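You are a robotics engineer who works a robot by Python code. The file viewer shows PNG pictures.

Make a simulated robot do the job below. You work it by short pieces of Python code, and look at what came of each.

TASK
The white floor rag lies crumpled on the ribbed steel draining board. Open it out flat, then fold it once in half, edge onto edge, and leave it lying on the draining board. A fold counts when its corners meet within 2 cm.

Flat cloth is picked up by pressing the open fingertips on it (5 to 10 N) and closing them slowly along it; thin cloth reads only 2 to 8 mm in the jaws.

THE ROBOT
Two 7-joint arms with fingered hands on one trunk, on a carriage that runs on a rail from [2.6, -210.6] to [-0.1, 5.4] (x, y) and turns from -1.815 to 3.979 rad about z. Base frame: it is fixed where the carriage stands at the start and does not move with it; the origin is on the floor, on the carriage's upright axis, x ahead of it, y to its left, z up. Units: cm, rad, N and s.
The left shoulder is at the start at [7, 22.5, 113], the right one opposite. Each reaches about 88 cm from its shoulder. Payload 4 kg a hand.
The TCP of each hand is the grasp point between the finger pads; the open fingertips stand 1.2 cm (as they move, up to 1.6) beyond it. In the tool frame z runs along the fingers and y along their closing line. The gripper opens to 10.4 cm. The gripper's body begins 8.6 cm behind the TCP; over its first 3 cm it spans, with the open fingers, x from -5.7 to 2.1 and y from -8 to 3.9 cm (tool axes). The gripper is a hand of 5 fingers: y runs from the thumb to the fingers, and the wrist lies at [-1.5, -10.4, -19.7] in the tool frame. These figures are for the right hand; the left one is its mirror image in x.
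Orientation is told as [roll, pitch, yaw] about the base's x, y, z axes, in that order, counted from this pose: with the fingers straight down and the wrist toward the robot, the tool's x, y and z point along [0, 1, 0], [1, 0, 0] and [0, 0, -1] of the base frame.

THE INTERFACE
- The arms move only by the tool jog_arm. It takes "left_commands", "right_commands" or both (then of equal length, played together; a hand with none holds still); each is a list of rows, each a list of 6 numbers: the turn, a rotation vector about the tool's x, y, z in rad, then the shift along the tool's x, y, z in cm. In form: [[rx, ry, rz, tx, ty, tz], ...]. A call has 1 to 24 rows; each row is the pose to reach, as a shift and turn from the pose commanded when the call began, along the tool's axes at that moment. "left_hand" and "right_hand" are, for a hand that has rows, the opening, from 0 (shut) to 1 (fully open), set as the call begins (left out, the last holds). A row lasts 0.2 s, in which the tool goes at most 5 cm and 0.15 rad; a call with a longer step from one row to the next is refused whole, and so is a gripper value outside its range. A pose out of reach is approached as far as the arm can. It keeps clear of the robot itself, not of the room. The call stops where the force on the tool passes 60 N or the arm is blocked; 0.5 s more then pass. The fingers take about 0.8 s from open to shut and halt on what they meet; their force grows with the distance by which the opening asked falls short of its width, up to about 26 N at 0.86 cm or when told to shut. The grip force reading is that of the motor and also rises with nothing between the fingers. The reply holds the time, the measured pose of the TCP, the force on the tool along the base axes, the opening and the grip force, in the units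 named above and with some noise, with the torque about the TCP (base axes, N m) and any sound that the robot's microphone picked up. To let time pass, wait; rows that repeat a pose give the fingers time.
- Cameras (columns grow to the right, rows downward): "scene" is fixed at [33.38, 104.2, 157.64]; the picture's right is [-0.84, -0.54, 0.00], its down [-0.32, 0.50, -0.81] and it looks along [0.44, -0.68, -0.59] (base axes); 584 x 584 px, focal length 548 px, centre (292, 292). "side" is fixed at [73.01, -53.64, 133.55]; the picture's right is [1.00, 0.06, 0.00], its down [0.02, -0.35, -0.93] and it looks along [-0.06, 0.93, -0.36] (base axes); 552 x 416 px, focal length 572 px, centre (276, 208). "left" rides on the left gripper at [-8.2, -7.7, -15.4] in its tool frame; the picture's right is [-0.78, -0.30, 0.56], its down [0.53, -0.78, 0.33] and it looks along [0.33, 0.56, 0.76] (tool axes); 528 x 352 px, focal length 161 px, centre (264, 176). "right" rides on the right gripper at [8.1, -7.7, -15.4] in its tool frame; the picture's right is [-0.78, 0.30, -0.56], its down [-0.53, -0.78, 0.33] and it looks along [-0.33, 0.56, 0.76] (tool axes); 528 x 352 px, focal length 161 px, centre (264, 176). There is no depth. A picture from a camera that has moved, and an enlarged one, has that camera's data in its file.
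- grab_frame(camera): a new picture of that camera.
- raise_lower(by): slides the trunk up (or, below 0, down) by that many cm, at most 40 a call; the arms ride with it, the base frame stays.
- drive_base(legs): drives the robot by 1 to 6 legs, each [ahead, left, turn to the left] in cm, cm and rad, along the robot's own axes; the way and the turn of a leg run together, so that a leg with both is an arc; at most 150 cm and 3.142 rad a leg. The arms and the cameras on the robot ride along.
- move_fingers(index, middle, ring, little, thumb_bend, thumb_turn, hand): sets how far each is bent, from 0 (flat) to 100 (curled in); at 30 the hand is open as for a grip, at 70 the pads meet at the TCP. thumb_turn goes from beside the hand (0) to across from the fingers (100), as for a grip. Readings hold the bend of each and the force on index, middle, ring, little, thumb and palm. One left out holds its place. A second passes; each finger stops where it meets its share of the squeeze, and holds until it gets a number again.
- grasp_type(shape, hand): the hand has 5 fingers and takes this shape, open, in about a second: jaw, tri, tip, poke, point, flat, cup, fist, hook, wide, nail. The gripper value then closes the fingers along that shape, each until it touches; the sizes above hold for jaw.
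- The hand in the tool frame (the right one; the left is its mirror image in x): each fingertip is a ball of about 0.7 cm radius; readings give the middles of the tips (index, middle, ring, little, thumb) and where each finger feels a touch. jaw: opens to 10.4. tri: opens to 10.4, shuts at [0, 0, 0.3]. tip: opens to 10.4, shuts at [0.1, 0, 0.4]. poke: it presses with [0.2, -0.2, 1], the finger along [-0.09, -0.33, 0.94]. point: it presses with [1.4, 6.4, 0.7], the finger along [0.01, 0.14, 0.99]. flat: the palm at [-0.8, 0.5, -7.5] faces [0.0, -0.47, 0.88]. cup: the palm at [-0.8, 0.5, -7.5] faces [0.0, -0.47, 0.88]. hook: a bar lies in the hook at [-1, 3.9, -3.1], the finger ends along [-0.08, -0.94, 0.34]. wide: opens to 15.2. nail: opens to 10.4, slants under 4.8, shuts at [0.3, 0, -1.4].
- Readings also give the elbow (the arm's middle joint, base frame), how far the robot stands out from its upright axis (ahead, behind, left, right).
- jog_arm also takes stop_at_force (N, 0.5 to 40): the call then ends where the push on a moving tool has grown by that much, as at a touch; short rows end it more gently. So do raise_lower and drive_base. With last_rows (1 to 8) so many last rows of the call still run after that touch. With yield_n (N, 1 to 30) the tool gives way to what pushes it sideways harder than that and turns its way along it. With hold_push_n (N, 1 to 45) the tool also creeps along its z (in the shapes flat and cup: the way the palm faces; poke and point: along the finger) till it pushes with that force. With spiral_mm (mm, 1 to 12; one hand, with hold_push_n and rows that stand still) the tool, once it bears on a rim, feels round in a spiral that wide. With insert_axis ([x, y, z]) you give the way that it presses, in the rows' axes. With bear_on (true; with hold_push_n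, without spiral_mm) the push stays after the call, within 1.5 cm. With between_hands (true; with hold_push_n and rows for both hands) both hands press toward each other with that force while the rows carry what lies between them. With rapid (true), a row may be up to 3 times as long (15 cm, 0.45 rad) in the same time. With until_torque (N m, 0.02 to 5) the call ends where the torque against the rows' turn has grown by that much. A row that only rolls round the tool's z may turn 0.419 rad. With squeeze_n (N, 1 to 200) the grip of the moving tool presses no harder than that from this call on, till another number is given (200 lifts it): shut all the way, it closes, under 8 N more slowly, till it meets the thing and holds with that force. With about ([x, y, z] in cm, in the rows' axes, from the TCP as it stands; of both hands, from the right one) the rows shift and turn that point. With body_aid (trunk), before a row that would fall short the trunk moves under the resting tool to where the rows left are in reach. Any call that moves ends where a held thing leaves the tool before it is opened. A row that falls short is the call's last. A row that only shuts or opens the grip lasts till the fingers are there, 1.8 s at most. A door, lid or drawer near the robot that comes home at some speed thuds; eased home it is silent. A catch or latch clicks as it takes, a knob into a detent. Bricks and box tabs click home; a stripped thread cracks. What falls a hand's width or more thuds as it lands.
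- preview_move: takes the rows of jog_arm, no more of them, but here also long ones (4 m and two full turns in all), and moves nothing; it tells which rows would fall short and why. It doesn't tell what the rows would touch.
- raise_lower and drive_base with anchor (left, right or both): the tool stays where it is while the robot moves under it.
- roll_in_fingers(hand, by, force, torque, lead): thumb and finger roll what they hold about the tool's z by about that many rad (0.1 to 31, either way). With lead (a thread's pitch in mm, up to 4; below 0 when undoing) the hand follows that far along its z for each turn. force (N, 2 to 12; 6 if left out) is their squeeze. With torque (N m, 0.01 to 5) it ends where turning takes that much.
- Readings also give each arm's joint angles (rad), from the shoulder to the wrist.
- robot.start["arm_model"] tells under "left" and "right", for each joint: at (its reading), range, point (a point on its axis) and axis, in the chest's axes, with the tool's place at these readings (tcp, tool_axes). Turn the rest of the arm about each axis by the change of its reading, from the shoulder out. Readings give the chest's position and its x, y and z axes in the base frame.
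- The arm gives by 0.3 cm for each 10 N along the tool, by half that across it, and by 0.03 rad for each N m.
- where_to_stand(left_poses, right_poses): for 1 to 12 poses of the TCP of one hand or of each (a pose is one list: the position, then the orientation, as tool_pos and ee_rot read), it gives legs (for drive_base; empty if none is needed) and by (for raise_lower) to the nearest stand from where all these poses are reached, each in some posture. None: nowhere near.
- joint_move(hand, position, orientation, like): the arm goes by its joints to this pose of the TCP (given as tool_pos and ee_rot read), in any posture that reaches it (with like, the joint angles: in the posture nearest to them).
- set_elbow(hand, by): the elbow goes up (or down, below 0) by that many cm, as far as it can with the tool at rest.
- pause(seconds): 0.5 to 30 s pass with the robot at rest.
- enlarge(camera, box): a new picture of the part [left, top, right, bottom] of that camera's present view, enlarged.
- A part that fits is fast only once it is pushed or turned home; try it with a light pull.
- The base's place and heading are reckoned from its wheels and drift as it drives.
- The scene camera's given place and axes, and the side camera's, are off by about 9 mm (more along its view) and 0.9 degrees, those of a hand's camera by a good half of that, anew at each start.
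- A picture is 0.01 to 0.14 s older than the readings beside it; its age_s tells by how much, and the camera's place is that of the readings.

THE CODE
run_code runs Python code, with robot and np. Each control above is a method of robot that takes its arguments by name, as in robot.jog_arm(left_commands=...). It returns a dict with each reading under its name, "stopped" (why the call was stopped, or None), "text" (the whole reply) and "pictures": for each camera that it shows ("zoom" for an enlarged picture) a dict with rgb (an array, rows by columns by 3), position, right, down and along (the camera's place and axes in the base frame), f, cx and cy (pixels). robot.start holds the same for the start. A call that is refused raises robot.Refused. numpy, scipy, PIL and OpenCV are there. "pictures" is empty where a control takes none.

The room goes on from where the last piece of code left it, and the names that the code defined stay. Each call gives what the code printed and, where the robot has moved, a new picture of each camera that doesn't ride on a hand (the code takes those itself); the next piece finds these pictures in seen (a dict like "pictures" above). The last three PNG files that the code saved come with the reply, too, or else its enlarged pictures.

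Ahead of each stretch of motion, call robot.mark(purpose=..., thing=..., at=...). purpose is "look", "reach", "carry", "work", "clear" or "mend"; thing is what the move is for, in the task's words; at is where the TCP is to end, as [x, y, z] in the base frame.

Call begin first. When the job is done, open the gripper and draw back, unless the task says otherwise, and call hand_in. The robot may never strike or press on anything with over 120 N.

Request:
begin()

```text
The code runs in /workdir/runs/start0.
t: 0.0
left_tool_pos: [33.21, 51.56, 104.91]
left_ee_rot: [-0.001, 0.0, 0.0]
left_contact_force: [0.6, 0.5, 0.2]
left_wrist_torque: [0.02, -0.01, 0.01]
left_grip_width: 10.36
left_grasp_force: 0.1
left_shape: jaw
left_bend: [30.0, 30.0, 30.0, 30.0, 30.0, 97.0]
left_finger forces: [0.0, 0.0, 0.0, 0.0, 0.1, 0.0]
left_fingertips: [[-0.55, 5.78, 0.33], [1.07, 5.84, 0.42], [2.81, 6.03, -0.03], [4.23, 5.7, -1.94], [0.0, -5.97, 0.18]]
left_joint angles: [-0.197, 1.059, 1.124, 2.101, 1.379, -1.915, 0.063]
left_elbow: [4.9, 52.93, 98.05]
right_tool_pos: [59.44, 2.64, 112.6]
right_ee_rot: [0.001, 0.001, 0.0]
right_contact_force: [0.1, -0.2, 0.5]
right_wrist_torque: [-0.02, 0.0, 0.02]
right_grip_width: 10.38
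right_grasp_force: 0.1
right_shape: jaw
right_bend: [30.0, 30.0, 30.0, 30.0, 30.0, 97.0]
right_finger forces: [0.0, 0.0, 0.0, 0.0, 0.0, 0.1]
right_fingertips: [[0.59, 5.8, 0.31], [-1.07, 5.85, 0.42], [-2.8, 5.86, -0.06], [-4.29, 5.67, -1.87], [0.05, -5.9, 0.22]]
right_joint angles: [1.845, 0.215, -1.353, 1.457, -1.948, 1.655, -1.955]
right_elbow: [39.14, -27.98, 122.65]
trunk travel left (down, up): [-62.5, 31.5]
robot x, y, heading: [-0.07, -0.29, 0.002]
stands out: [67.1, 22.8, 59.7, 232.7]
chest position: [-0.01, 0.02, 113.01]
chest axes: [[1.0, 0.0, 0.0], [0.0, 1.0, 0.0], [0.0, 0.0, 1.0]]
at 0 s; pictures: scene, side
```

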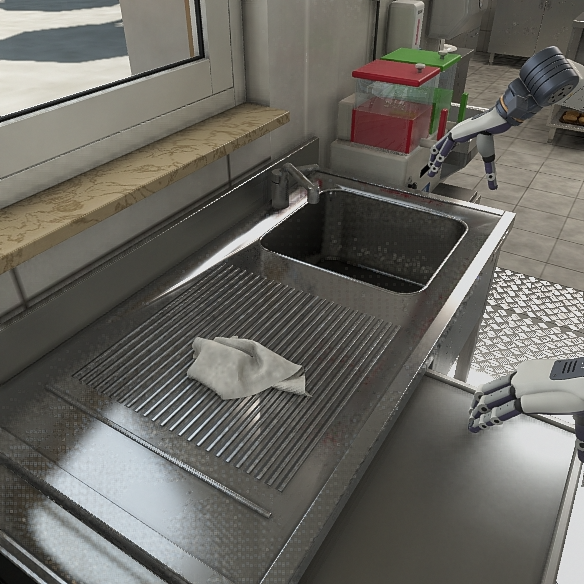

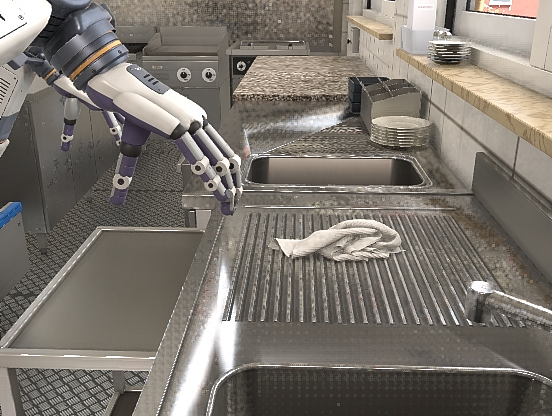

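```python
import numpy as np, json
from PIL import Image
print({k:v for k,v in robot.start.items() if k not in('pictures','text','arm_model')})
print(robot.start['arm_model'])
a=robot.enlarge(camera='scene',box=[170,300,330,420])
b=robot.enlarge(camera='side',box=[255,195,425,285])
for r in (a,b):
    z=r['pictures']['zoom']; print({k:v for k,v in z.items() if k!='rgb'}, z['rgb'].shape)
for c in ('scene','side'):
    z=robot.start['pictures'][c]; print({k:v for k,v in z.items() if k!='rgb'})
```

```text
{'stopped': None, 't': 0.0, 'left_tool_pos': [33.21, 51.56, 104.91], 'left_ee_rot': [-0.001, 0.0, 0.0], 'left_contact_force': [0.6, 0.5, 0.2], 'left_wrist_torque': [0.02, -0.01, 0.01], 'left_grip_width': 10.36, 'left_grasp_force': 0.1, 'left_shape': 'jaw', 'left_bend': [30.0, 30.0, 30.0, 30.0, 30.0, 97.0], 'left_finger forces': [0.0, 0.0, 0.0, 0.0, 0.1, 0.0], 'left_fingertips': [[-0.55, 5.78, 0.33], [1.07, 5.84, 0.42], [2.81, 6.03, -0.03], [4.23, 5.7, -1.94], [0.0, -5.97, 0.18]], 'left_joint angles': [-0.197, 1.059, 1.124, 2.101, 1.379, -1.915, 0.063], 'left_elbow': [4.9, 52.93, 98.05], 'right_tool_pos': [59.44, 2.64, 112.6], 'right_ee_rot': [0.001, 0.001, 0.0], 'right_contact_force': [0.1, -0.2, 0.5], 'right_wrist_torque': [-0.02, 0.0, 0.02], 'right_grip_width': 10.38, 'right_grasp_force': 0.1, 'right_shape': 'jaw', 'right_bend': [30.0, 30.0, 30.0, 30.0, 30.0, 97.0], 'right_finger forces': [0.0, 0.0, 0.0, 0.0, 0.0, 0.1], 'right_fingertips': [[0.59, 5.8, 0.31], [-1.07, 5.85, 0.42], [-2.8, 5.86, -0.06], [-4.29, 5.67, -1.87], [0.05, -5.9, 0.22]], 'right_joint angles': [1.845, 0.215, -1.353, 1.457, -1.948, 1.655, -1.955], 'right_elbow': [39.14, -27.98, 122.65], 'trunk travel left (down, up)': [-62.5, 31.5], 'robot x, y, heading': [-0.07, -0.29, 0.002], 'stands out': [67.1,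 22.8, 59.7, 232.7], 'chest position': [-0.01, 0.02, 113.01], 'chest axes': [[1.0, 0.0, 0.0], [0.0, 1.0, 0.0], [0.0, 0.0, 1.0]]}
{'left': {'at': [-0.19775, 1.05924, 1.12469, 2.10085, 1.37898, -1.91532, 0.06353], 'range': [[-1.15192, 2.96706], [-0.40143, 2.56563], [-2.56563, 2.56563], [0.03491, 2.51327], [-2.86234, 2.86234], [-2.00713, 2.00713], [-3.00197, 3.00197]], 'point': [[7.0, 15.5, 0.0], [7.0, 22.5, 0.0], [6.02, 31.39, -4.9], [4.88, 53.03, -14.95], [10.9, 54.37, -6.53], [22.81, 53.07, 11.64], [26.11, 53.07, 7.24]], 'axis': [[0.0, -1.0, 0.0], [0.9805, 0.0, -0.1964], [0.0962, -0.872, 0.4801], [0.8106, -0.2113, -0.5461], [-0.547, 0.0598, -0.835], [-0.0508, -0.998, -0.0383], [-0.6018, 0.0, 0.7986]], 'slides': [False, False, False, False, False, False, False], 'tcp': [33.25, 51.57, -8.09], 'tool_axes': [[0.0, 1.0, 0.0], [1.0, 0.0, 0.0], [0.0, 0.0, -1.0]]}, 'right': {'at': [1.84481, 0.21502, -1.3528, 1.457, -1.94796, 1.6551, -1.95547], 'range': [[-1.15192, 2.96706], [-0.40143, 2.56563], [-2.56563, 2.56563], [0.03491, 2.51327], [-2.86234, 2.86234], [-2.00713, 2.00713], [-3.00197, 3.00197]], 'point': [[7.0, -15.5, 0.0], [7.0, -22.5, 0.0], [16.59, -24.68, 2.7], [39.26, -27.85, 9.52], [43.64, -19.03, 12.98], [49.03, 1.06, 19.36], [52.34, 1.07, 14.96]], 'axis': [[0.0, -1.0, 0.0], [0.2706, 0.0, -0.9627], [0.9405, -0.2134, 0.2643], [-0.3086, -0.2114, 0.9274], [0.2479, 0.9234, 0.2929], [-0.7402, 0.3756, -0.5577], [0.602, 0.0006, -0.7985]], 'slides': [False, False, False, False, False, False, False], 'tcp': [59.48, 2.58, -0.37], 'tool_axes': [[0.0, 1.0, 0.0007], [1.0, 0.0, 0.0002], [0.0002, 0.0007, -1.0]]}}
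{'position': array([ 33.38, 104.2 , 157.64]), 'right': array([-0.8416, -0.54  ,  0.    ]), 'down': array([-0.3184,  0.4962, -0.8077]), 'along': array([ 0.4362, -0.6798, -0.5896]), 'f': 2000.7, 'cx': 445.3, 'cy': 43.8, 'age_s': 0.035} (584, 584, 3)
{'position': array([ 73.01, -53.64, 133.55]), 'right': array([0.9982, 0.0604, 0.    ]), 'down': array([ 0.0215, -0.355 , -0.9346]), 'along': array([-0.0564,  0.9329, -0.3556]), 'f': 1855.6, 'cx': 68.2, 'cy': 104.1, 'age_s': 0.034} (416, 552, 3)
{'position': array([ 33.38, 104.2 , 157.64]), 'right': array([-0.8416, -0.54  ,  0.    ]), 'down': array([-0.3184,  0.4962, -0.8077]), 'along': array([ 0.4362, -0.6798, -0.5896]), 'f': 548.1, 'cx': 292.0, 'cy': 292.0, 'age_s': 0.035}
{'position': array([ 73.01, -53.64, 133.55]), 'right': array([0.9982, 0.0604, 0.    ]), 'down': array([ 0.0215, -0.355 , -0.9346]), 'along': array([-0.0564,  0.9329, -0.3556]), 'f': 571.5, 'cx': 276.0, 'cy': 208.0, 'age_s': 0.034}
at 0 s; pictures: 002_zoom.png, 003_zoom.png
```

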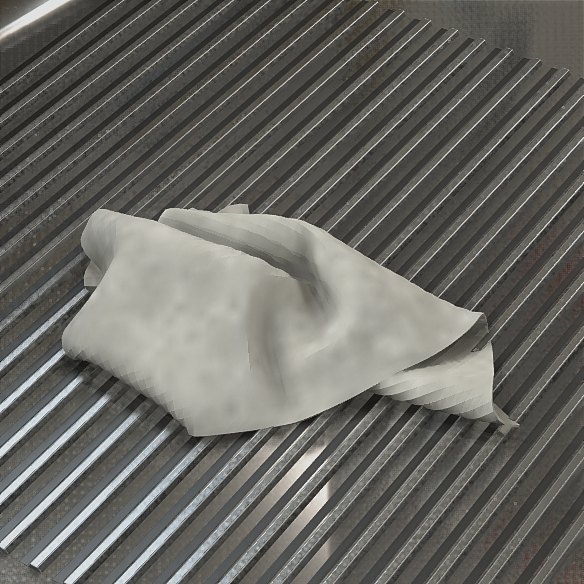

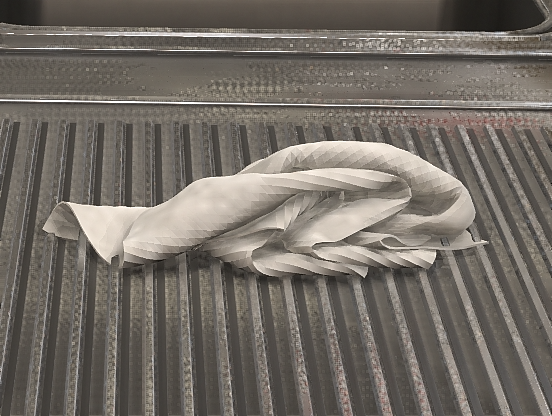

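```python
import cv2
from scipy.spatial.transform import Rotation as Rot
np.set_printoptions(precision=2,suppress=True,linewidth=160)
def ray(p,u,v):
    d=np.array(p['along'])+np.array(p['right'])*(u-p['cx'])/p['f']+np.array(p['down'])*(v-p['cy'])/p['f']
    return np.array(p['position'],float),d/np.linalg.norm(d)
def onz(p,u,v,z):
    o,d=ray(p,u,v); return o+d*(z-o[2])/d[2]
def tri(*obs):
    A=np.zeros((3,3));b=np.zeros(3);rs=[ray(*o) for o in obs]
    for o,d in rs:
        M=np.eye(3)-np.outer(d,d);A+=M;b+=M@o
    x=np.linalg.solve(A,b)
    return x,[round(float(np.linalg.norm(np.cross(x-o,d))),2) for o,d in rs]
def proj(p,X):
    d=np.array(X,float)-p['position'];w=d@p['along']
    return np.stack([p['cx']+p['f']*(d@p['right'])/w,p['cy']+p['f']*(d@p['down'])/w],-1)
def zoom(c,box):
    return robot.enlarge(camera=c,box=[int(b) for b in box])['pictures']['zoom']
def save(p,name,s=1):
    im=p['rgb'] if isinstance(p,dict) else p
    im=Image.fromarray(np.asarray(im).astype(np.uint8))
    if s!=1: im=im.resize((int(im.width*s),int(im.height*s)),Image.LANCZOS)
    im.save(name)
S0=robot.start['pictures']['scene'];D0=robot.start['pictures']['side']
za=a['pictures']['zoom'];zb=b['pictures']['zoom']
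print(tri((za,518,426),(zb,42,230)))
print(tri((za,486,313),(zb,109,263)))
print(tri((za,100,210),(zb,470,200)))
L=robot.grab_frame(camera='left')['pictures']['left'];R=robot.grab_frame(camera='right')['pictures']['right']
save(L,'l.png',2);save(R,'r.png',2)
z1=zoom('side',[315,205,415,280]);save(z1,'z.png',2)
```

```text
(array([65.67, 46.98, 87.23]), [0.32, 0.32])
(array([70.22, 41.87, 87.81]), [0.71, 0.71])
(array([90.72, 47.7 , 89.53]), [0.17, 0.17])
at 0 s; pictures: l.png, r.png, z.png
```

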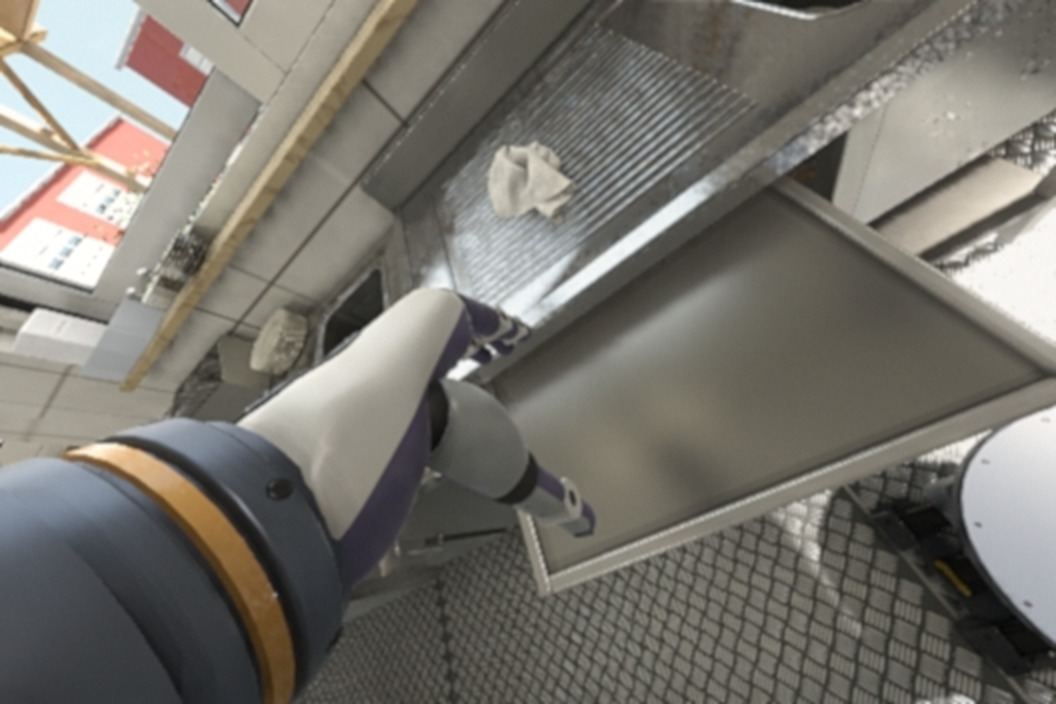

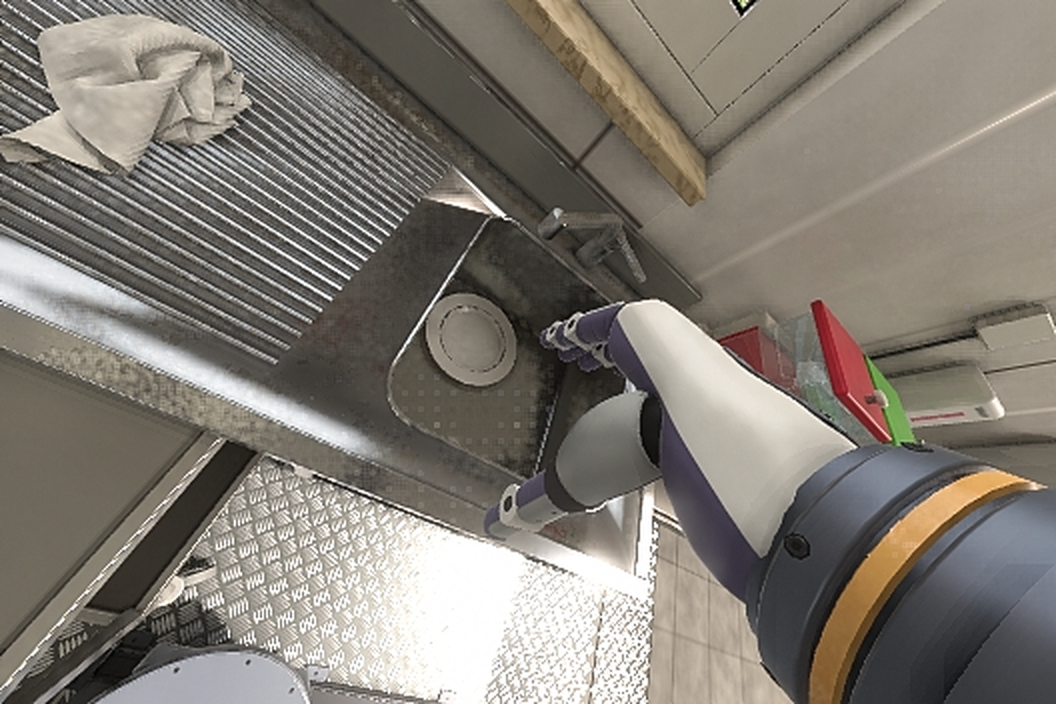

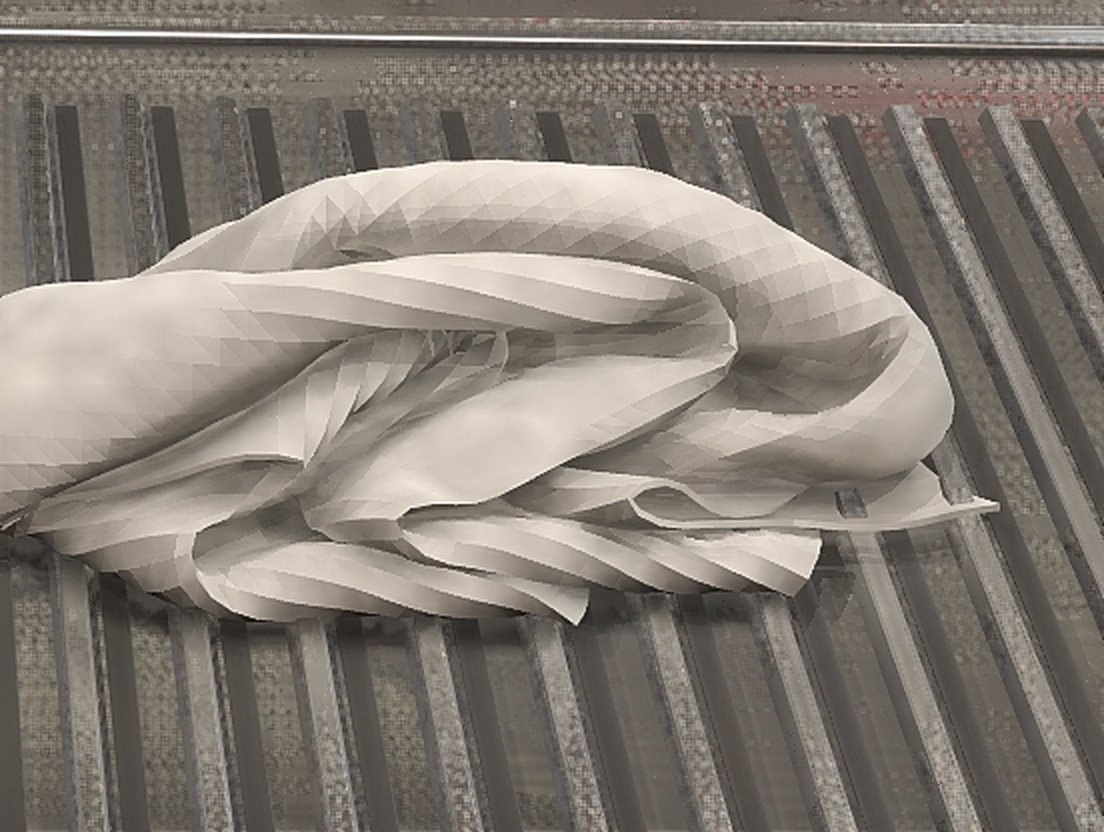

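```python
zr=zoom('right',[0,0,135,100]);save(zr,'zr.png',2)
zl=zoom('left',[230,58,310,122]);save(zl,'zl.png',2)
zs=zoom('scene',[180,305,315,420]);save(zs,'zs.png',2)
print(zr['rgb'].shape,zl['rgb'].shape)
for n,(u,v) in dict(rib1=(281,490),rib2=(402,325),rib3=(226,263),rib4=(73,377),front1=(262,580),front2=(514,213),bar1=(48,387),bar2=(270,516),back=(0,385),back2=(255,218),sinkc=(410,293),sinkd=(262,243)).items():
    print(n,onz(S0,u,v,87))
```

```text
(352, 528, 3) (352, 528, 3)
rib1 [60.48 64.95 87.  ]
rib2 [60.84 20.27 87.  ]
rib3 [104.99  21.4   87.  ]
rib4 [104.83  65.95  87.  ]
front1 [55.32 77.06 87.  ]
front2 [ 54.46 -40.61  87.  ]
bar1 [106.54  69.98  87.  ]
bar2 [59.48 69.23 87.  ]
back [114.12  74.27  87.  ]
back2 [112.17  -0.22  87.  ]
sinkc [63.79  9.17 87.  ]
sinkd [103.11   9.37  87.  ]
at 0 s; pictures: zr.png, zl.png, zs.png
```

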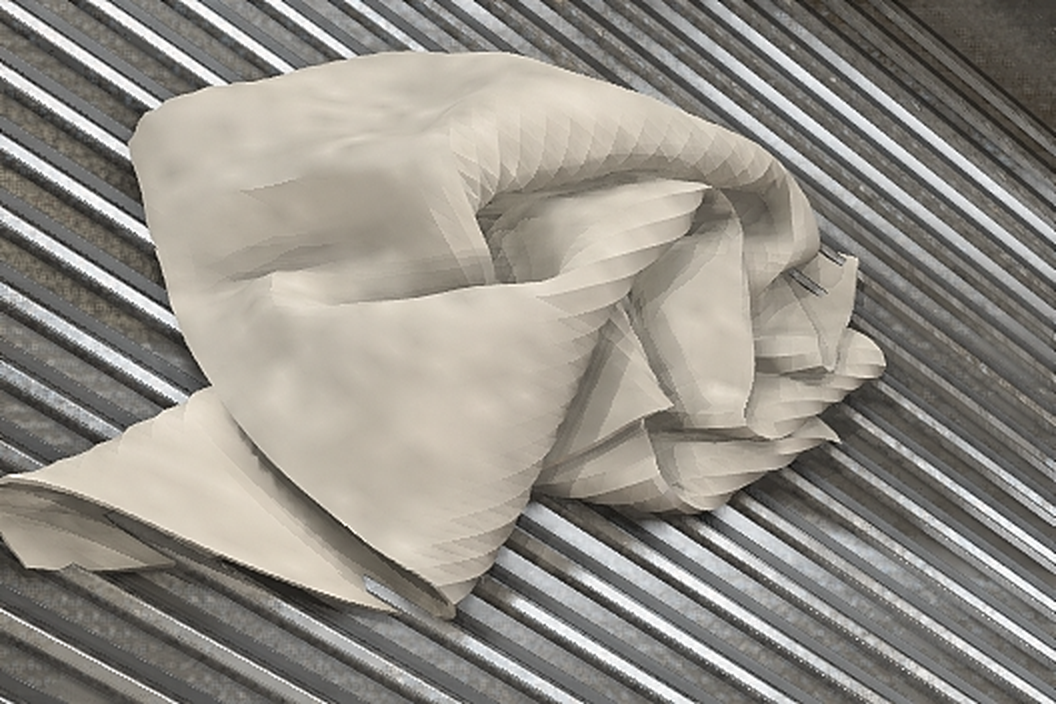

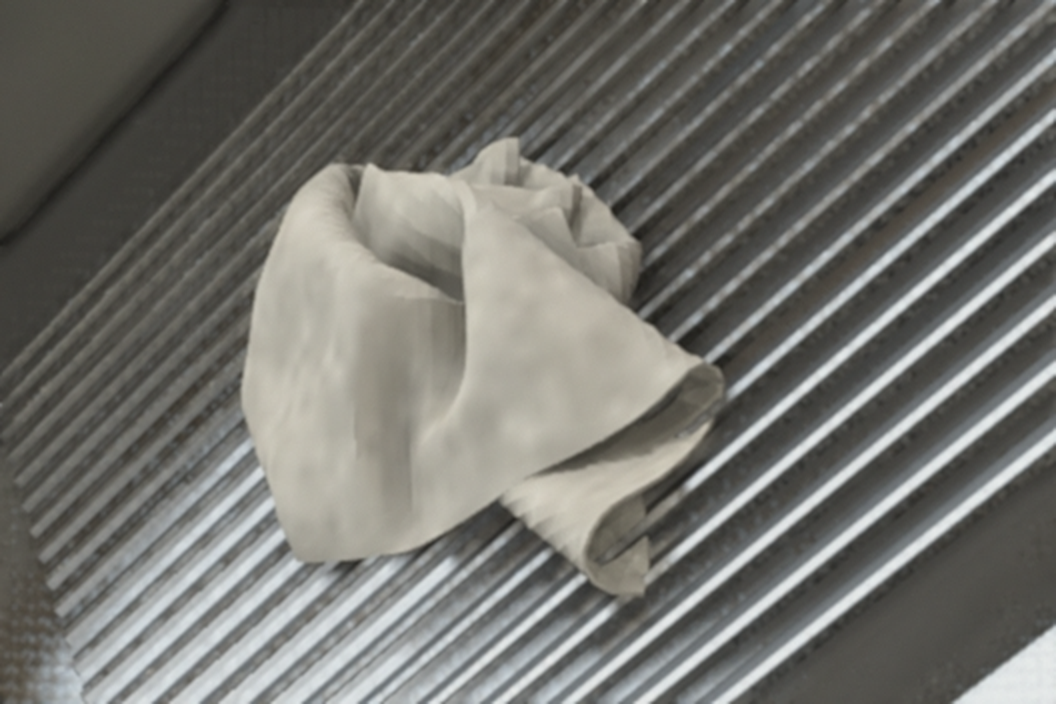

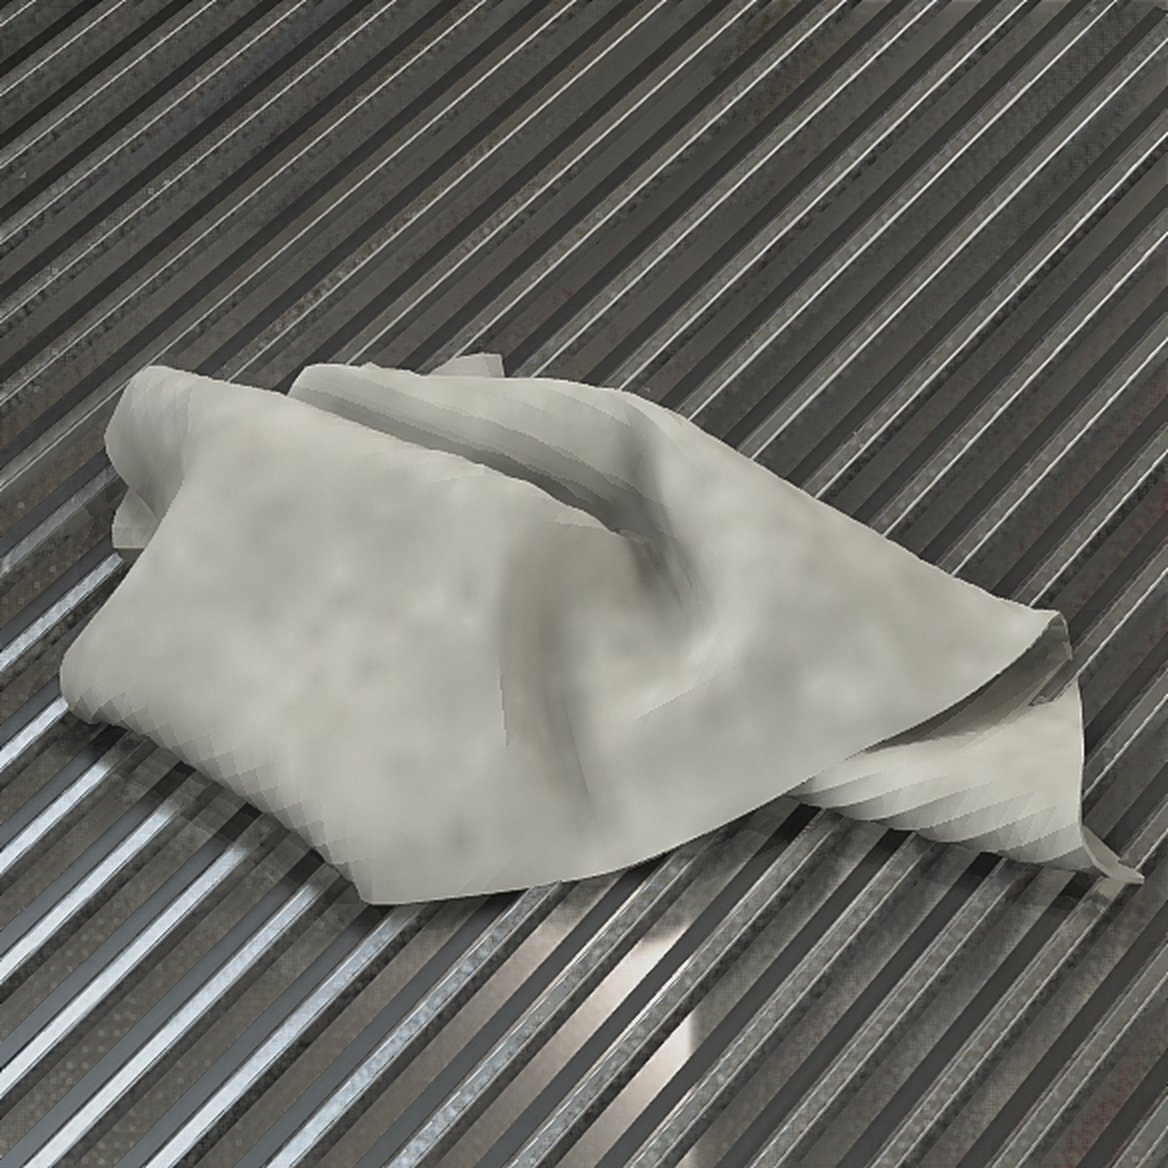

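```python
def rect(p,z,x0=50,x1=112,y0=5,y1=75,s=12,grid=5,lab=True):
    # top view: up = +x, left = +y
    xs=x1-np.arange(int((x1-x0)*s))/s; ys=y1-np.arange(int((y1-y0)*s))/s
    X,Y=np.meshgrid(xs,ys,indexing='ij')
    uv=proj(p,np.stack([X,Y,np.full_like(X,z)],-1)).astype(np.float32)
    im=cv2.remap(np.ascontiguousarray(p['rgb']),uv[...,0]-0.5,uv[...,1]-0.5,cv2.INTER_CUBIC)
    if grid:
        for x in range(int(np.ceil(x0/grid)*grid),int(x1)+1,grid):
            for y in range(int(np.ceil(y0/grid)*grid),int(y1)+1,grid):
                cv2.drawMarker(im,(int((y1-y)*s),int((x1-x)*s)),(255,0,0),cv2.MARKER_CROSS,7,1)
            if lab: cv2.putText(im,str(x),(2,int((x1-x)*s)+4),0,0.45,(255,255,0),1)
        for y in range(int(np.ceil(y0/grid)*grid),int(y1)+1,grid):
            if lab: cv2.putText(im,str(y),(int((y1-y)*s)-8,12),0,0.45,(255,255,0),1)
    return im
Sb=zoom('scene',[60,200,420,560]);Db=zoom('side',[195,170,535,400]);Rb=zoom('right',[0,0,270,200]);Lb=zoom('left',[190,0,400,170])
ims=[rect(p,87,s=10) for p in (Sb,Db,Lb,Rb)]
save(np.vstack([np.hstack(ims[:2]),np.hstack(ims[2:])]),'rect.png')
```

```text
at 0 s; pictures: rect.png
```

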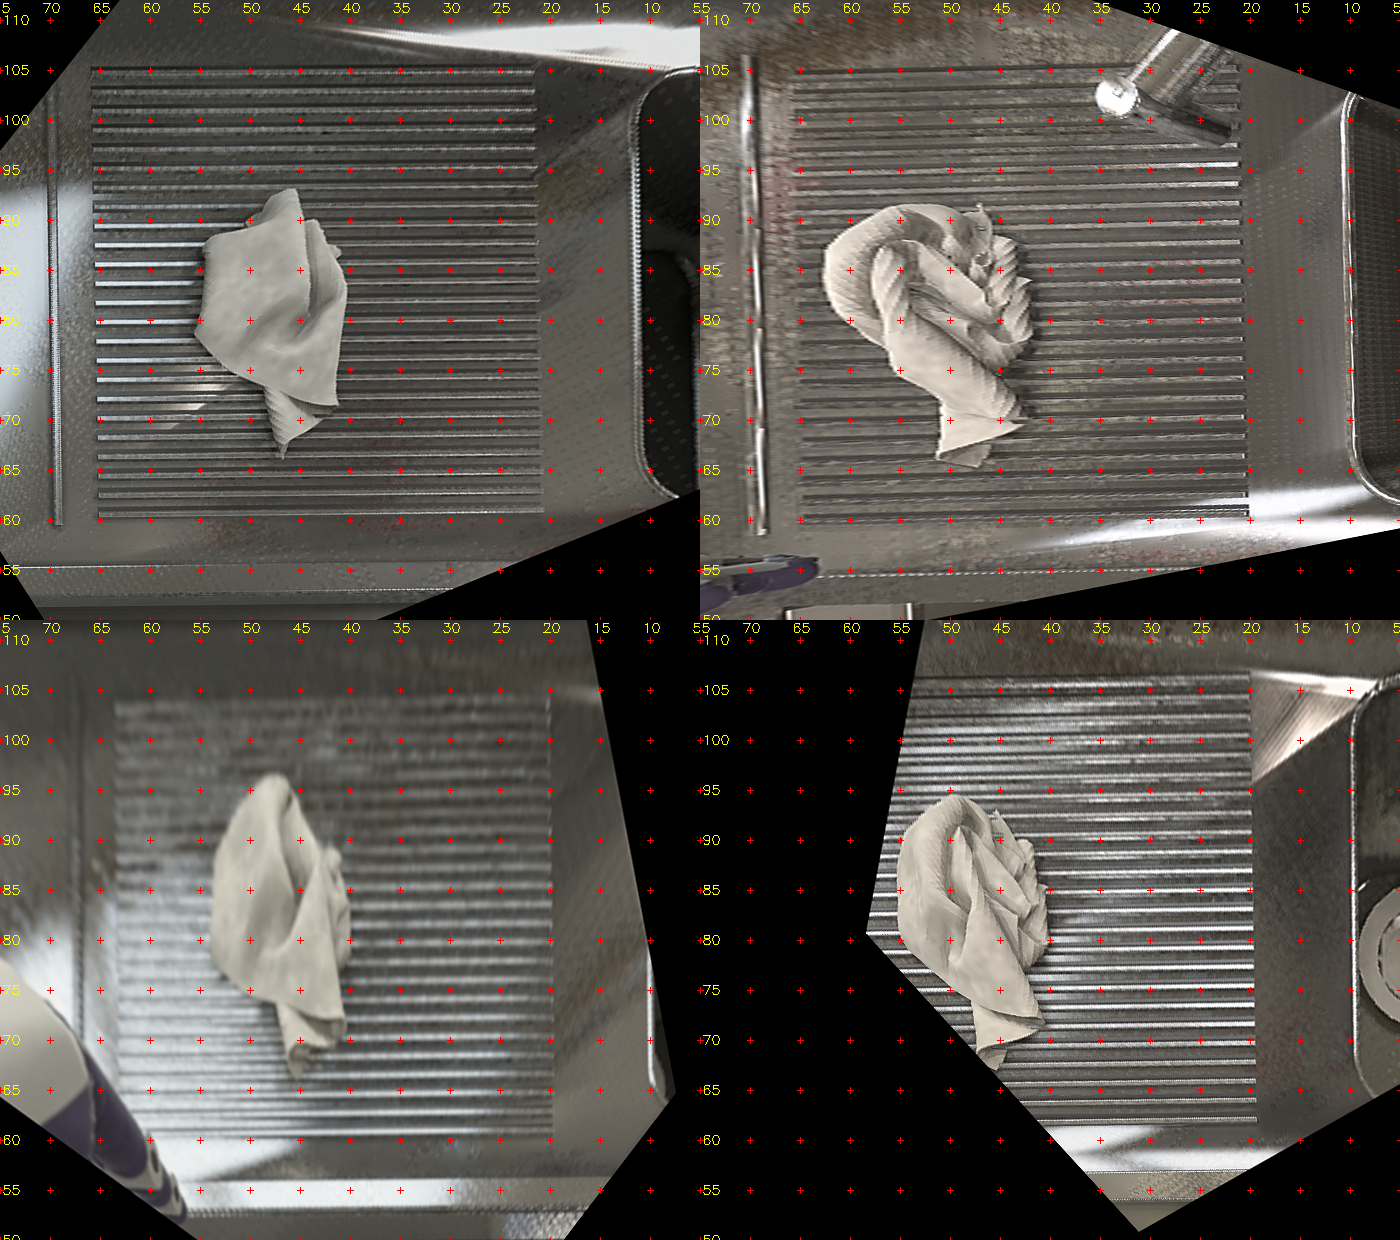

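```python
from scipy.optimize import least_squares
from scipy.spatial.transform import Slerp
R0=np.array([[0,1,0],[1,0,0],[0,0,-1.]]).T
def RM(rpy): return Rot.from_euler('xyz',rpy).as_matrix()@R0
def RPY(M): return Rot.from_matrix(M@R0.T).as_euler('xyz')
AM=robot.start['arm_model']
def fk(h,q):
    m=AM[h];Rr=np.eye(3);t=np.zeros(3);pts=[]
    for i in range(7):
        p=np.array(m['point'][i]);ax=np.array(m['axis'][i]);ax=ax/np.linalg.norm(ax)
        pts.append(Rr@p+t)
        Q=cv2.Rodrigues(ax*(q[i]-m['at'][i]))[0]
        t=Rr@(p-Q@p)+t;Rr=Rr@Q
    return Rr@np.array(m['tcp'])+t,Rr@np.array(m['tool_axes']).T,np.array(pts)
def ik(h,P,M,base,q0,mar=0.05):
    # base=(x,y,z_chest,heading)
    Rb=Rot.from_euler('z',base[3]).as_matrix();Pc=Rb.T@(np.array(P)-np.array(base[:3]));Mc=Rb.T@M
    rg=np.array(AM[h]['range']);lo=rg[:,0]+mar;hi=rg[:,1]-mar;q0=np.clip(q0,lo+1e-3,hi-1e-3)
    def f(q):
        p,m,_=fk(h,q);return np.r_[p-Pc,30*cv2.Rodrigues(m@Mc.T)[0].ravel(),0.15*(q-q0)]
    s=least_squares(f,q0,bounds=(lo,hi),max_nfev=60);r=f(s.x)
    el=Rb@fk(h,s.x)[2][3]+np.array(base[:3])
    return s.x,round(np.linalg.norm(r[:3]),2),round(np.linalg.norm(r[3:6])/30,3),el
ST=dict(robot.start)
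def upd(r):
    for k,v in r.items():
        if k not in('pictures','text'): ST[k]=v
    return r
def pose(h): return np.array(ST[h+'_tool_pos'],float),RM(ST[h+'_ee_rot'])
def show(hs=('left','right')):
    print('t',ST['t'],'stopped',ST.get('stopped'),'base',ST['robot x, y, heading'],'chest',ST['chest position'])
    for h in hs: print(h,ST[h+'_tool_pos'],ST[h+'_ee_rot'],'F',ST[h+'_contact_force'],'w',ST[h+'_grip_width'],'gf',ST[h+'_grasp_force'],'ff',ST[h+'_finger forces'],'q',ST[h+'_joint angles'],'el',ST[h+'_elbow'])
def tips(h):
    P,M=pose(h);return P+np.array(ST[h+'_fingertips'])@M.T
for th in (0.6,0.7,0.8,0.9):
  for yaw in (1.0,1.3,1.57):
    for zc in (113,):
      q,e,er,el=ik('right',[67.5,46.5,88],RM([0,0,yaw]),(0,5.4,zc,th),np.array(ST['right_joint angles']))
      print(th,yaw,zc,q,e,er,el)
save(zoom('side',[0,60,240,416]),'a.png');save(zoom('scene',[400,330,584,584]),'b.png')
print(tri((zr,0,265),(zl,322,298),(zs,571,440)))
print('loop top',tri((zr,3,239),(zl,298,263),(zb,63,202)))
```

```text
0.6 1.0 113 [ 1.53  0.1  -1.72  0.63 -1.58  0.8  -2.95] 0.29 0.01 [ 47.34   8.8  111.41]
0.6 1.3 113 [ 1.6   0.24 -1.87  0.95 -1.57  0.66 -2.95] 3.31 0.148 [ 49.58   4.66 113.46]
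0.6 1.57 113 [ 1.7   0.28 -2.06  1.14 -1.57  0.48 -2.95] 5.77 0.296 [ 50.05   3.15 116.24]
0.7 1.0 113 [ 1.42  0.3  -1.39  0.83 -1.93  0.94 -2.88] 0.0 0.0 [ 50.11   7.59 108.24]
0.7 1.3 113 [ 1.61  0.39 -1.87  1.03 -1.57  0.67 -2.95] 2.53 0.119 [ 51.61   4.98 113.75]
0.7 1.57 113 [ 1.72  0.42 -2.07  1.21 -1.57  0.49 -2.95] 5.09 0.269 [ 51.87   3.68 116.71]
0.8 1.0 113 [ 1.41  0.49 -1.42  1.   -1.95  0.95 -2.77] 0.0 0.0 [ 52.61   6.61 108.37]
0.8 1.3 113 [ 1.62  0.54 -1.87  1.11 -1.57  0.68 -2.95] 1.89 0.093 [ 53.41   5.23 114.03]
0.8 1.57 113 [ 1.75  0.56 -2.1   1.28 -1.57  0.49 -2.95] 4.52 0.245 [ 53.47   4.19 117.21]
0.9 1.0 113 [ 1.41  0.68 -1.43  1.15 -1.96  0.95 -2.69] 0.0 0.0 [ 54.51   6.02 108.73]
0.9 1.3 113 [ 1.64  0.7  -1.88  1.19 -1.57  0.69 -2.95] 1.38 0.07 [ 54.93   5.41 114.34]
0.9 1.57 113 [ 1.79  0.71 -2.15  1.35 -1.57  0.49 -2.95] 4.06 0.225 [ 54.79   4.7  117.75]
(array([66.91, 45.95, 86.54]), [0.86, 0.59, 0.57])
loop top (array([67.08, 45.24, 89.49]), [0.64, 0.43, 0.42])
at 0 s; pictures: a.png, b.png
```

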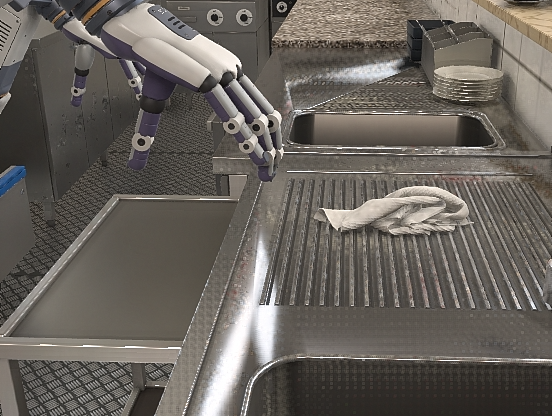

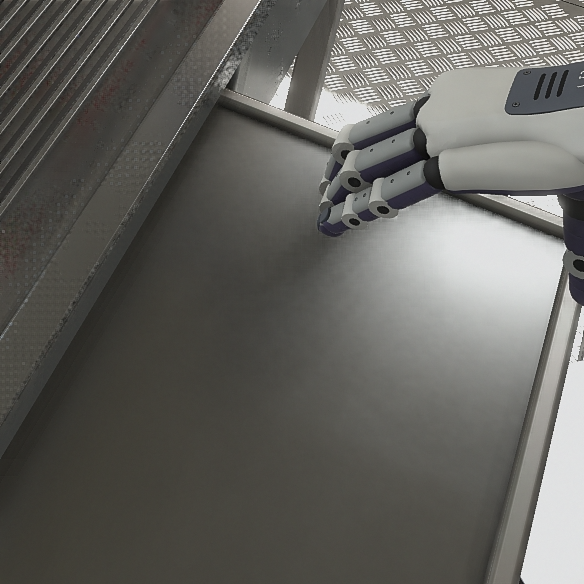

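```python
from scipy.interpolate import CubicSpline, PchipInterpolator
def rows_of(h,poses,start=None):
    P0,M0=start if start is not None else pose(h)
    return [[float(x) for x in np.r_[Rot.from_matrix(M0.T@M).as_rotvec(),M0.T@(np.array(P)-P0)]] for P,M in poses]
def curve(h,wps,start=None):
    P0,M0=start if start is not None else pose(h)
    Ps=[P0]+[np.array(w[0],float) for w in wps]
    Ms=[M0]
    for w in wps: Ms.append(Ms[-1] if w[1] is None else (RM(w[1]) if np.shape(w[1])==(3,) else np.array(w[1])))
    d=[max(np.linalg.norm(Ps[i+1]-Ps[i])/5,Rot.from_matrix(Ms[i].T@Ms[i+1]).magnitude()/0.15,1e-3) for i in range(len(Ps)-1)]
    s=np.r_[0,np.cumsum(d)];fp=PchipInterpolator(s/s[-1],np.array(Ps));sl=Slerp(s/s[-1],Rot.from_matrix(Ms))
    return (lambda u:(fp(u),sl(min(max(u,0),1)).as_matrix())),s[-1]
def ease(n,a=0.25):
    t=np.linspace(0,1,401);v=np.minimum(1,np.minimum(t/a,(1-t)/a)+0.15);c=np.r_[0,np.cumsum((v[1:]+v[:-1])/2)];c/=c[-1]
    return np.interp(np.arange(1,n+1)/n,t,c)
def okrows(rows,dm=4.9,am=0.147):
    r=np.vstack([np.zeros(6),rows]);d=np.linalg.norm(np.diff(r[:,3:],axis=0),axis=1).max()
    a=max((Rot.from_rotvec(r[i,:3]).inv()*Rot.from_rotvec(r[i+1,:3])).magnitude() for i in range(len(r)-1))
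    return d<=dm and a<=am
def plan(left=None,right=None,n=1,dm=4.9,am=0.147):
    cs={h:curve(h,w)[0] for h,w in (('left',left),('right',right)) if w is not None}
    while n<=24:
        out={h+'_commands':rows_of(h,[c(u) for u in ease(n)]) for h,c in cs.items()}
        if all(okrows(r,dm,am) for r in out.values()): return out
        n+=1
    raise ValueError('too long')
def go(left=None,right=None,n=1,dm=4.9,am=0.147,**kw):
    r=upd(robot.jog_arm(**plan(left,right,n,dm,am),**kw));return r
def pv(left=None,right=None,n=1):
    p=plan(left,right,n);r=robot.preview_move(**p);print(len(list(p.values())[0]),'rows:',r['text'][:700])
pv(left=[([52,49,101],[0,0,0.75]),([67.2,46.8,94],[0,0,1.5])])
pv(left=[([52,49,101],[0,0,0.75]),([67.2,46.8,94],[0,0,1.5]),([67.2,46.8,88],None)])
q=np.array(ST['left_joint angles']);c,_=curve('left',[([52,49,101],[0,0,0.75]),([67.2,46.8,94],[0,0,1.5]),([67.2,46.8,88],None)])
for u in np.linspace(0,1,8):
    q,e,er,el=ik('left',*c(u),(0,0,113,0),q);print(c(u)[0],q,e,er,el)
```

```text
13 rows: every row is in reach
left fingertips at the last pose, as now bent (base frame): [[68.2, 52.6, 93.7], [66.6, 52.8, 93.6], [64.9, 53.0, 94.0], [63.4, 52.8, 95.9], [66.8, 40.9, 93.8]]
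14 rows: left hand would fall short: row 12, 13, 14 (row 12: joint 1, 2 at its end (1 is at the shoulder); short by 0.8 cm and 0.017 rad; another posture of the arm reaches the last pose; with body_aid the robot looks for a place from which the rows are in reach)
left fingertips at the last pose, as now bent (base frame): [[68.2, 52.6, 87.7], [66.6, 52.8, 87.6], [64.9, 53.0, 88.0], [63.4, 52.8, 89.9], [66.8, 40.9, 87.8]]
[ 33.21  51.56 104.91] [-0.2   1.06  1.13  2.1   1.38 -1.92  0.06] 0.0 0.0 [ 4.84 53.03 98.05]
[ 39.63  50.7  103.96] [-0.21  1.2   0.89  2.09  1.22 -1.73  0.39] 0.0 0.0 [  5.95  54.76 102.12]
[ 45.68  49.88 102.7 ] [-0.3   1.47  0.68  2.02  1.16 -1.52  0.81] 0.0 0.0 [  7.79  56.44 110.31]
[ 51.32  49.09 101.2 ] [ 0.67  1.07 -0.12  1.89  0.71 -1.89  0.85] 0.0 0.0 [ 18.73  52.26 101.32]
[57.35 48.24 99.63] [ 0.89  0.88 -0.34  1.67  0.45 -1.96  0.98] 0.0 0.0 [ 25.37  48.33 100.53]
[63.46 47.35 97.76] [ 1.06  0.7  -0.48  1.36  0.24 -1.95  1.13] 0.0 0.0 [ 31.09  43.61 101.4 ]
[67.02 46.83 94.93] [ 1.15  0.55 -0.54  1.06  0.11 -1.92  1.31] 0.0 0.0 [ 34.62  39.47 102.55]
[67.2 46.8 88. ] [ 1.06  0.52 -0.54  1.    0.09 -1.83  1.42] 0.0 0.0 [33.97 38.57 99.8 ]
at 0 s; pictures: scene, side
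```

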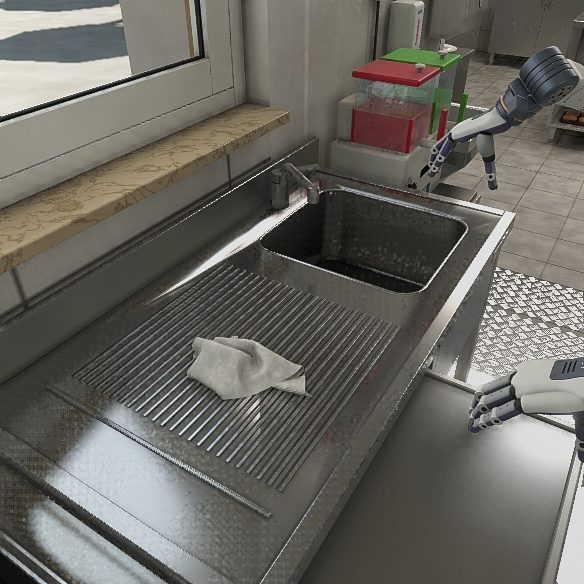

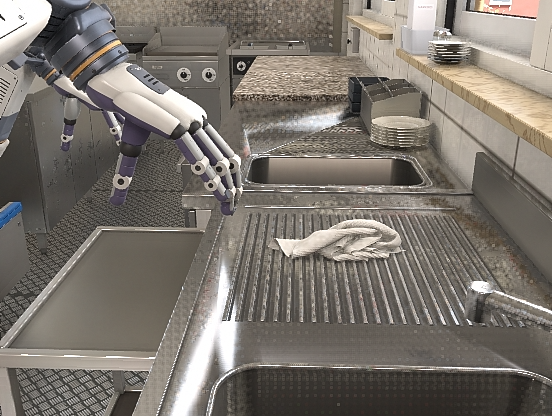

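```python
r=robot.preview_move(**plan(left=[([52,49,101],[0,0,0.2]),([67.2,46.8,94],[0,0,1.5]),([67.2,46.8,87],None)]))
print(r.keys());print(r['text'])
for mid in (([52,46,102],[0,0,0.4]),([55,44,102],[0,0,0.4]),([55,47,101],[0,0,0.0])):
    pv(left=[mid,([67.2,46.8,94],[0,0,1.5]),([67.2,46.8,87],None)])
q0=np.array(ST['left_joint angles'])
for seed in ([1.15,0.55,-0.54,1.06,0.11,-1.92,1.31],[1.3,0.65,-1.0,1.06,0.6,-1.7,1.4]):
    q,e,er,el=ik('left',[67.2,46.8,94],RM([0,0,1.5]),(0,0,113,0),np.array(seed));print(q,e,er,el)
    for u in np.linspace(0,1,7):
        p,m,_=fk('left',q0+(q-q0)*u);print('  ',p+[0,0,113],RPY(m))
```

```text
dict_keys(['stopped', 'text', 'left hand would fall short', 'left fingertips at the last pose, as now bent (base frame)', 'pictures'])
left hand would fall short: row 16, 17, 18 (row 16: joint 1, 2 at its end (1 is at the shoulder); short by 2.8 cm and 0.0 rad; another posture of the arm reaches the last pose; with body_aid the robot looks for a place from which the rows are in reach)
left fingertips at the last pose, as now bent (base frame): [[68.2, 52.6, 86.7], [66.6, 52.8, 86.6], [64.9, 53.0, 87.0], [63.4, 52.8, 88.9], [66.8, 40.9, 86.8]]
17 rows: left hand would fall short: row 15, 16, 17 (row 15: joint 1, 2 at its end (1 is at the shoulder); short by 2.9 cm and 0.0 rad; another posture of the arm reaches the last pose; with body_aid the robot looks for a place from which the rows are in reach)
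left fingertips at the last pose, as now bent (base frame): [[68.2, 52.6, 86.7], [66.6, 52.8, 86.6], [64.9, 53.0, 87.0], [63.4, 52.8, 88.9], [66.8, 40.9, 86.8]]
18 rows: left hand would fall short: row 16, 17, 18 (row 16: joint 1, 2 at its end (1 is at the shoulder); short by 2.5 cm and 0.017 rad; another posture of the arm reaches the last pose; with body_aid the robot looks for a place from which the rows are in reach)
left fingertips at the last pose, as now bent (base frame): [[68.2, 52.6, 86.7], [66.6, 52.8, 86.6], [64.9, 53.0, 87.0], [63.4, 52.8, 88.9], [66.8, 40.9, 86.8]]
20 rows: left hand would fall short: row 18, 19, 20 (row 18: joint 1, 2 at its end (1 is at the shoulder); short by 2.8 cm and 0.0 rad; another posture of the arm reaches the last pose; with body_aid the robot looks for a place from which the rows are in reach)
left fingertips at the last pose, as now bent (base frame): [[68.2, 52.6, 86.7], [66.6, 52.8, 86.6], [64.9, 53.0, 87.0], [63.4, 52.8, 88.9], [66.8, 40.9, 86.8]]
[ 1.15  0.53 -0.54  1.02  0.09 -1.92  1.36] 0.0 0.0 [ 35.02  38.77 102.5 ]
   [ 33.26  51.56 104.91] [ 0. -0. -0.]
   [38.26 53.75 99.87] [-0.23  0.11  0.3 ]
   [44.24 53.62 94.58] [-0.33  0.29  0.55]
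   [50.65 51.61 90.32] [-0.28  0.43  0.79]
   [56.84 48.95 88.18] [-0.14  0.45  1.06]
   [62.43 47.06 89.08] [-0.   0.3  1.3]
   [67.2 46.8 94. ] [0.  0.  1.5]
[ 1.33  0.67 -1.02  1.02  0.53 -1.85  1.57] 0.0 0.0 [ 34.1   42.34 107.34]
   [ 33.26  51.56 104.91] [ 0. -0. -0.]
   [39.27 51.2  99.85] [-0.26  0.14  0.23]
   [45.94 48.9  95.07] [-0.37  0.34  0.42]
   [52.42 45.65 91.28] [-0.31  0.5   0.65]
   [58.15 43.18 89.09] [-0.13  0.51  0.95]
   [63.09 43.27 89.46] [0.02 0.33 1.24]
   [67.2 46.8 94. ] [0.  0.  1.5]
at 0 s; pictures: scene, side
```

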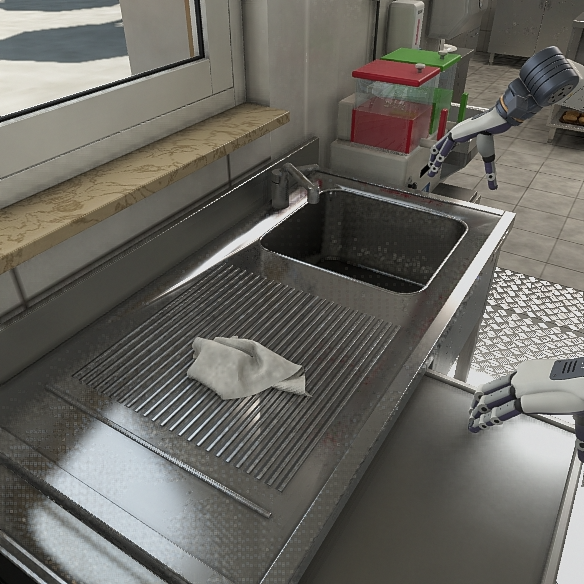

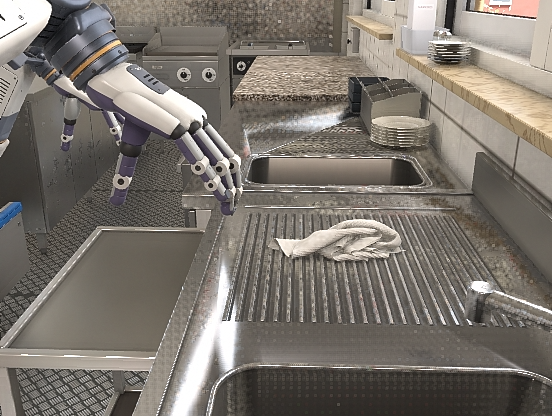

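```python
def pvs(**k):
    p=plan(**k);r=robot.preview_move(**p);return len(list(p.values())[0]),r['text'].split('\n')[0][:170]
for mid in (([52,48,102],[0,-0.4,0.3]),([52,44,102],[0,-0.4,0.5]),([50,42,100],[0,-0.25,0.6]),([55,46,101],[0,-0.5,0.6]),([50,40,99],[0,0,0.6]),([50,36,99],[0,0,0.6])):
  for yaw in (1.5,1.2):
    try: print(mid,yaw,pvs(left=[mid,([67.2,46.8,94],[0,0,yaw]),([67.2,46.8,87],None)]))
    except ValueError as e: print(mid,e)
```

```text
([52, 48, 102], [0, -0.4, 0.3]) 1.5 (18, 'every row is in reach')
([52, 48, 102], [0, -0.4, 0.3]) 1.2 (15, 'every row is in reach')
([52, 44, 102], [0, -0.4, 0.5]) 1.5 (16, 'every row is in reach')
([52, 44, 102], [0, -0.4, 0.5]) 1.2 (14, 'every row is in reach')
([50, 42, 100], [0, -0.25, 0.6]) 1.5 (15, 'left hand would fall short: row 13, 14, 15 (row 13: joint 1, 2 at its end (1 is at the shoulder); short by 1.8 cm and 0.017 rad; another posture of the arm reaches the la')
([50, 42, 100], [0, -0.25, 0.6]) 1.2 (14, 'every row is in reach')
([55, 46, 101], [0, -0.5, 0.6]) 1.5 (17, 'every row is in reach')
([55, 46, 101], [0, -0.5, 0.6]) 1.2 (15, 'every row is in reach')
([50, 40, 99], [0, 0, 0.6]) 1.5 (16, 'left hand would fall short: row 14, 15, 16 (row 14: joint 1, 2 at its end (1 is at the shoulder); short by 2.7 cm and 0.0 rad; another posture of the arm reaches the last')
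([50, 40, 99], [0, 0, 0.6]) 1.2 (15, 'every row is in reach')
([50, 36, 99], [0, 0, 0.6]) 1.5 (17, 'left hand would fall short: row 15, 16, 17 (row 15: joint 1, 2 at its end (1 is at the shoulder); short by 2.9 cm and 0.0 rad; another posture of the arm reaches the last')
([50, 36, 99], [0, 0, 0.6]) 1.2 (17, 'every row is in reach')
at 0 s; pictures: scene, side
```

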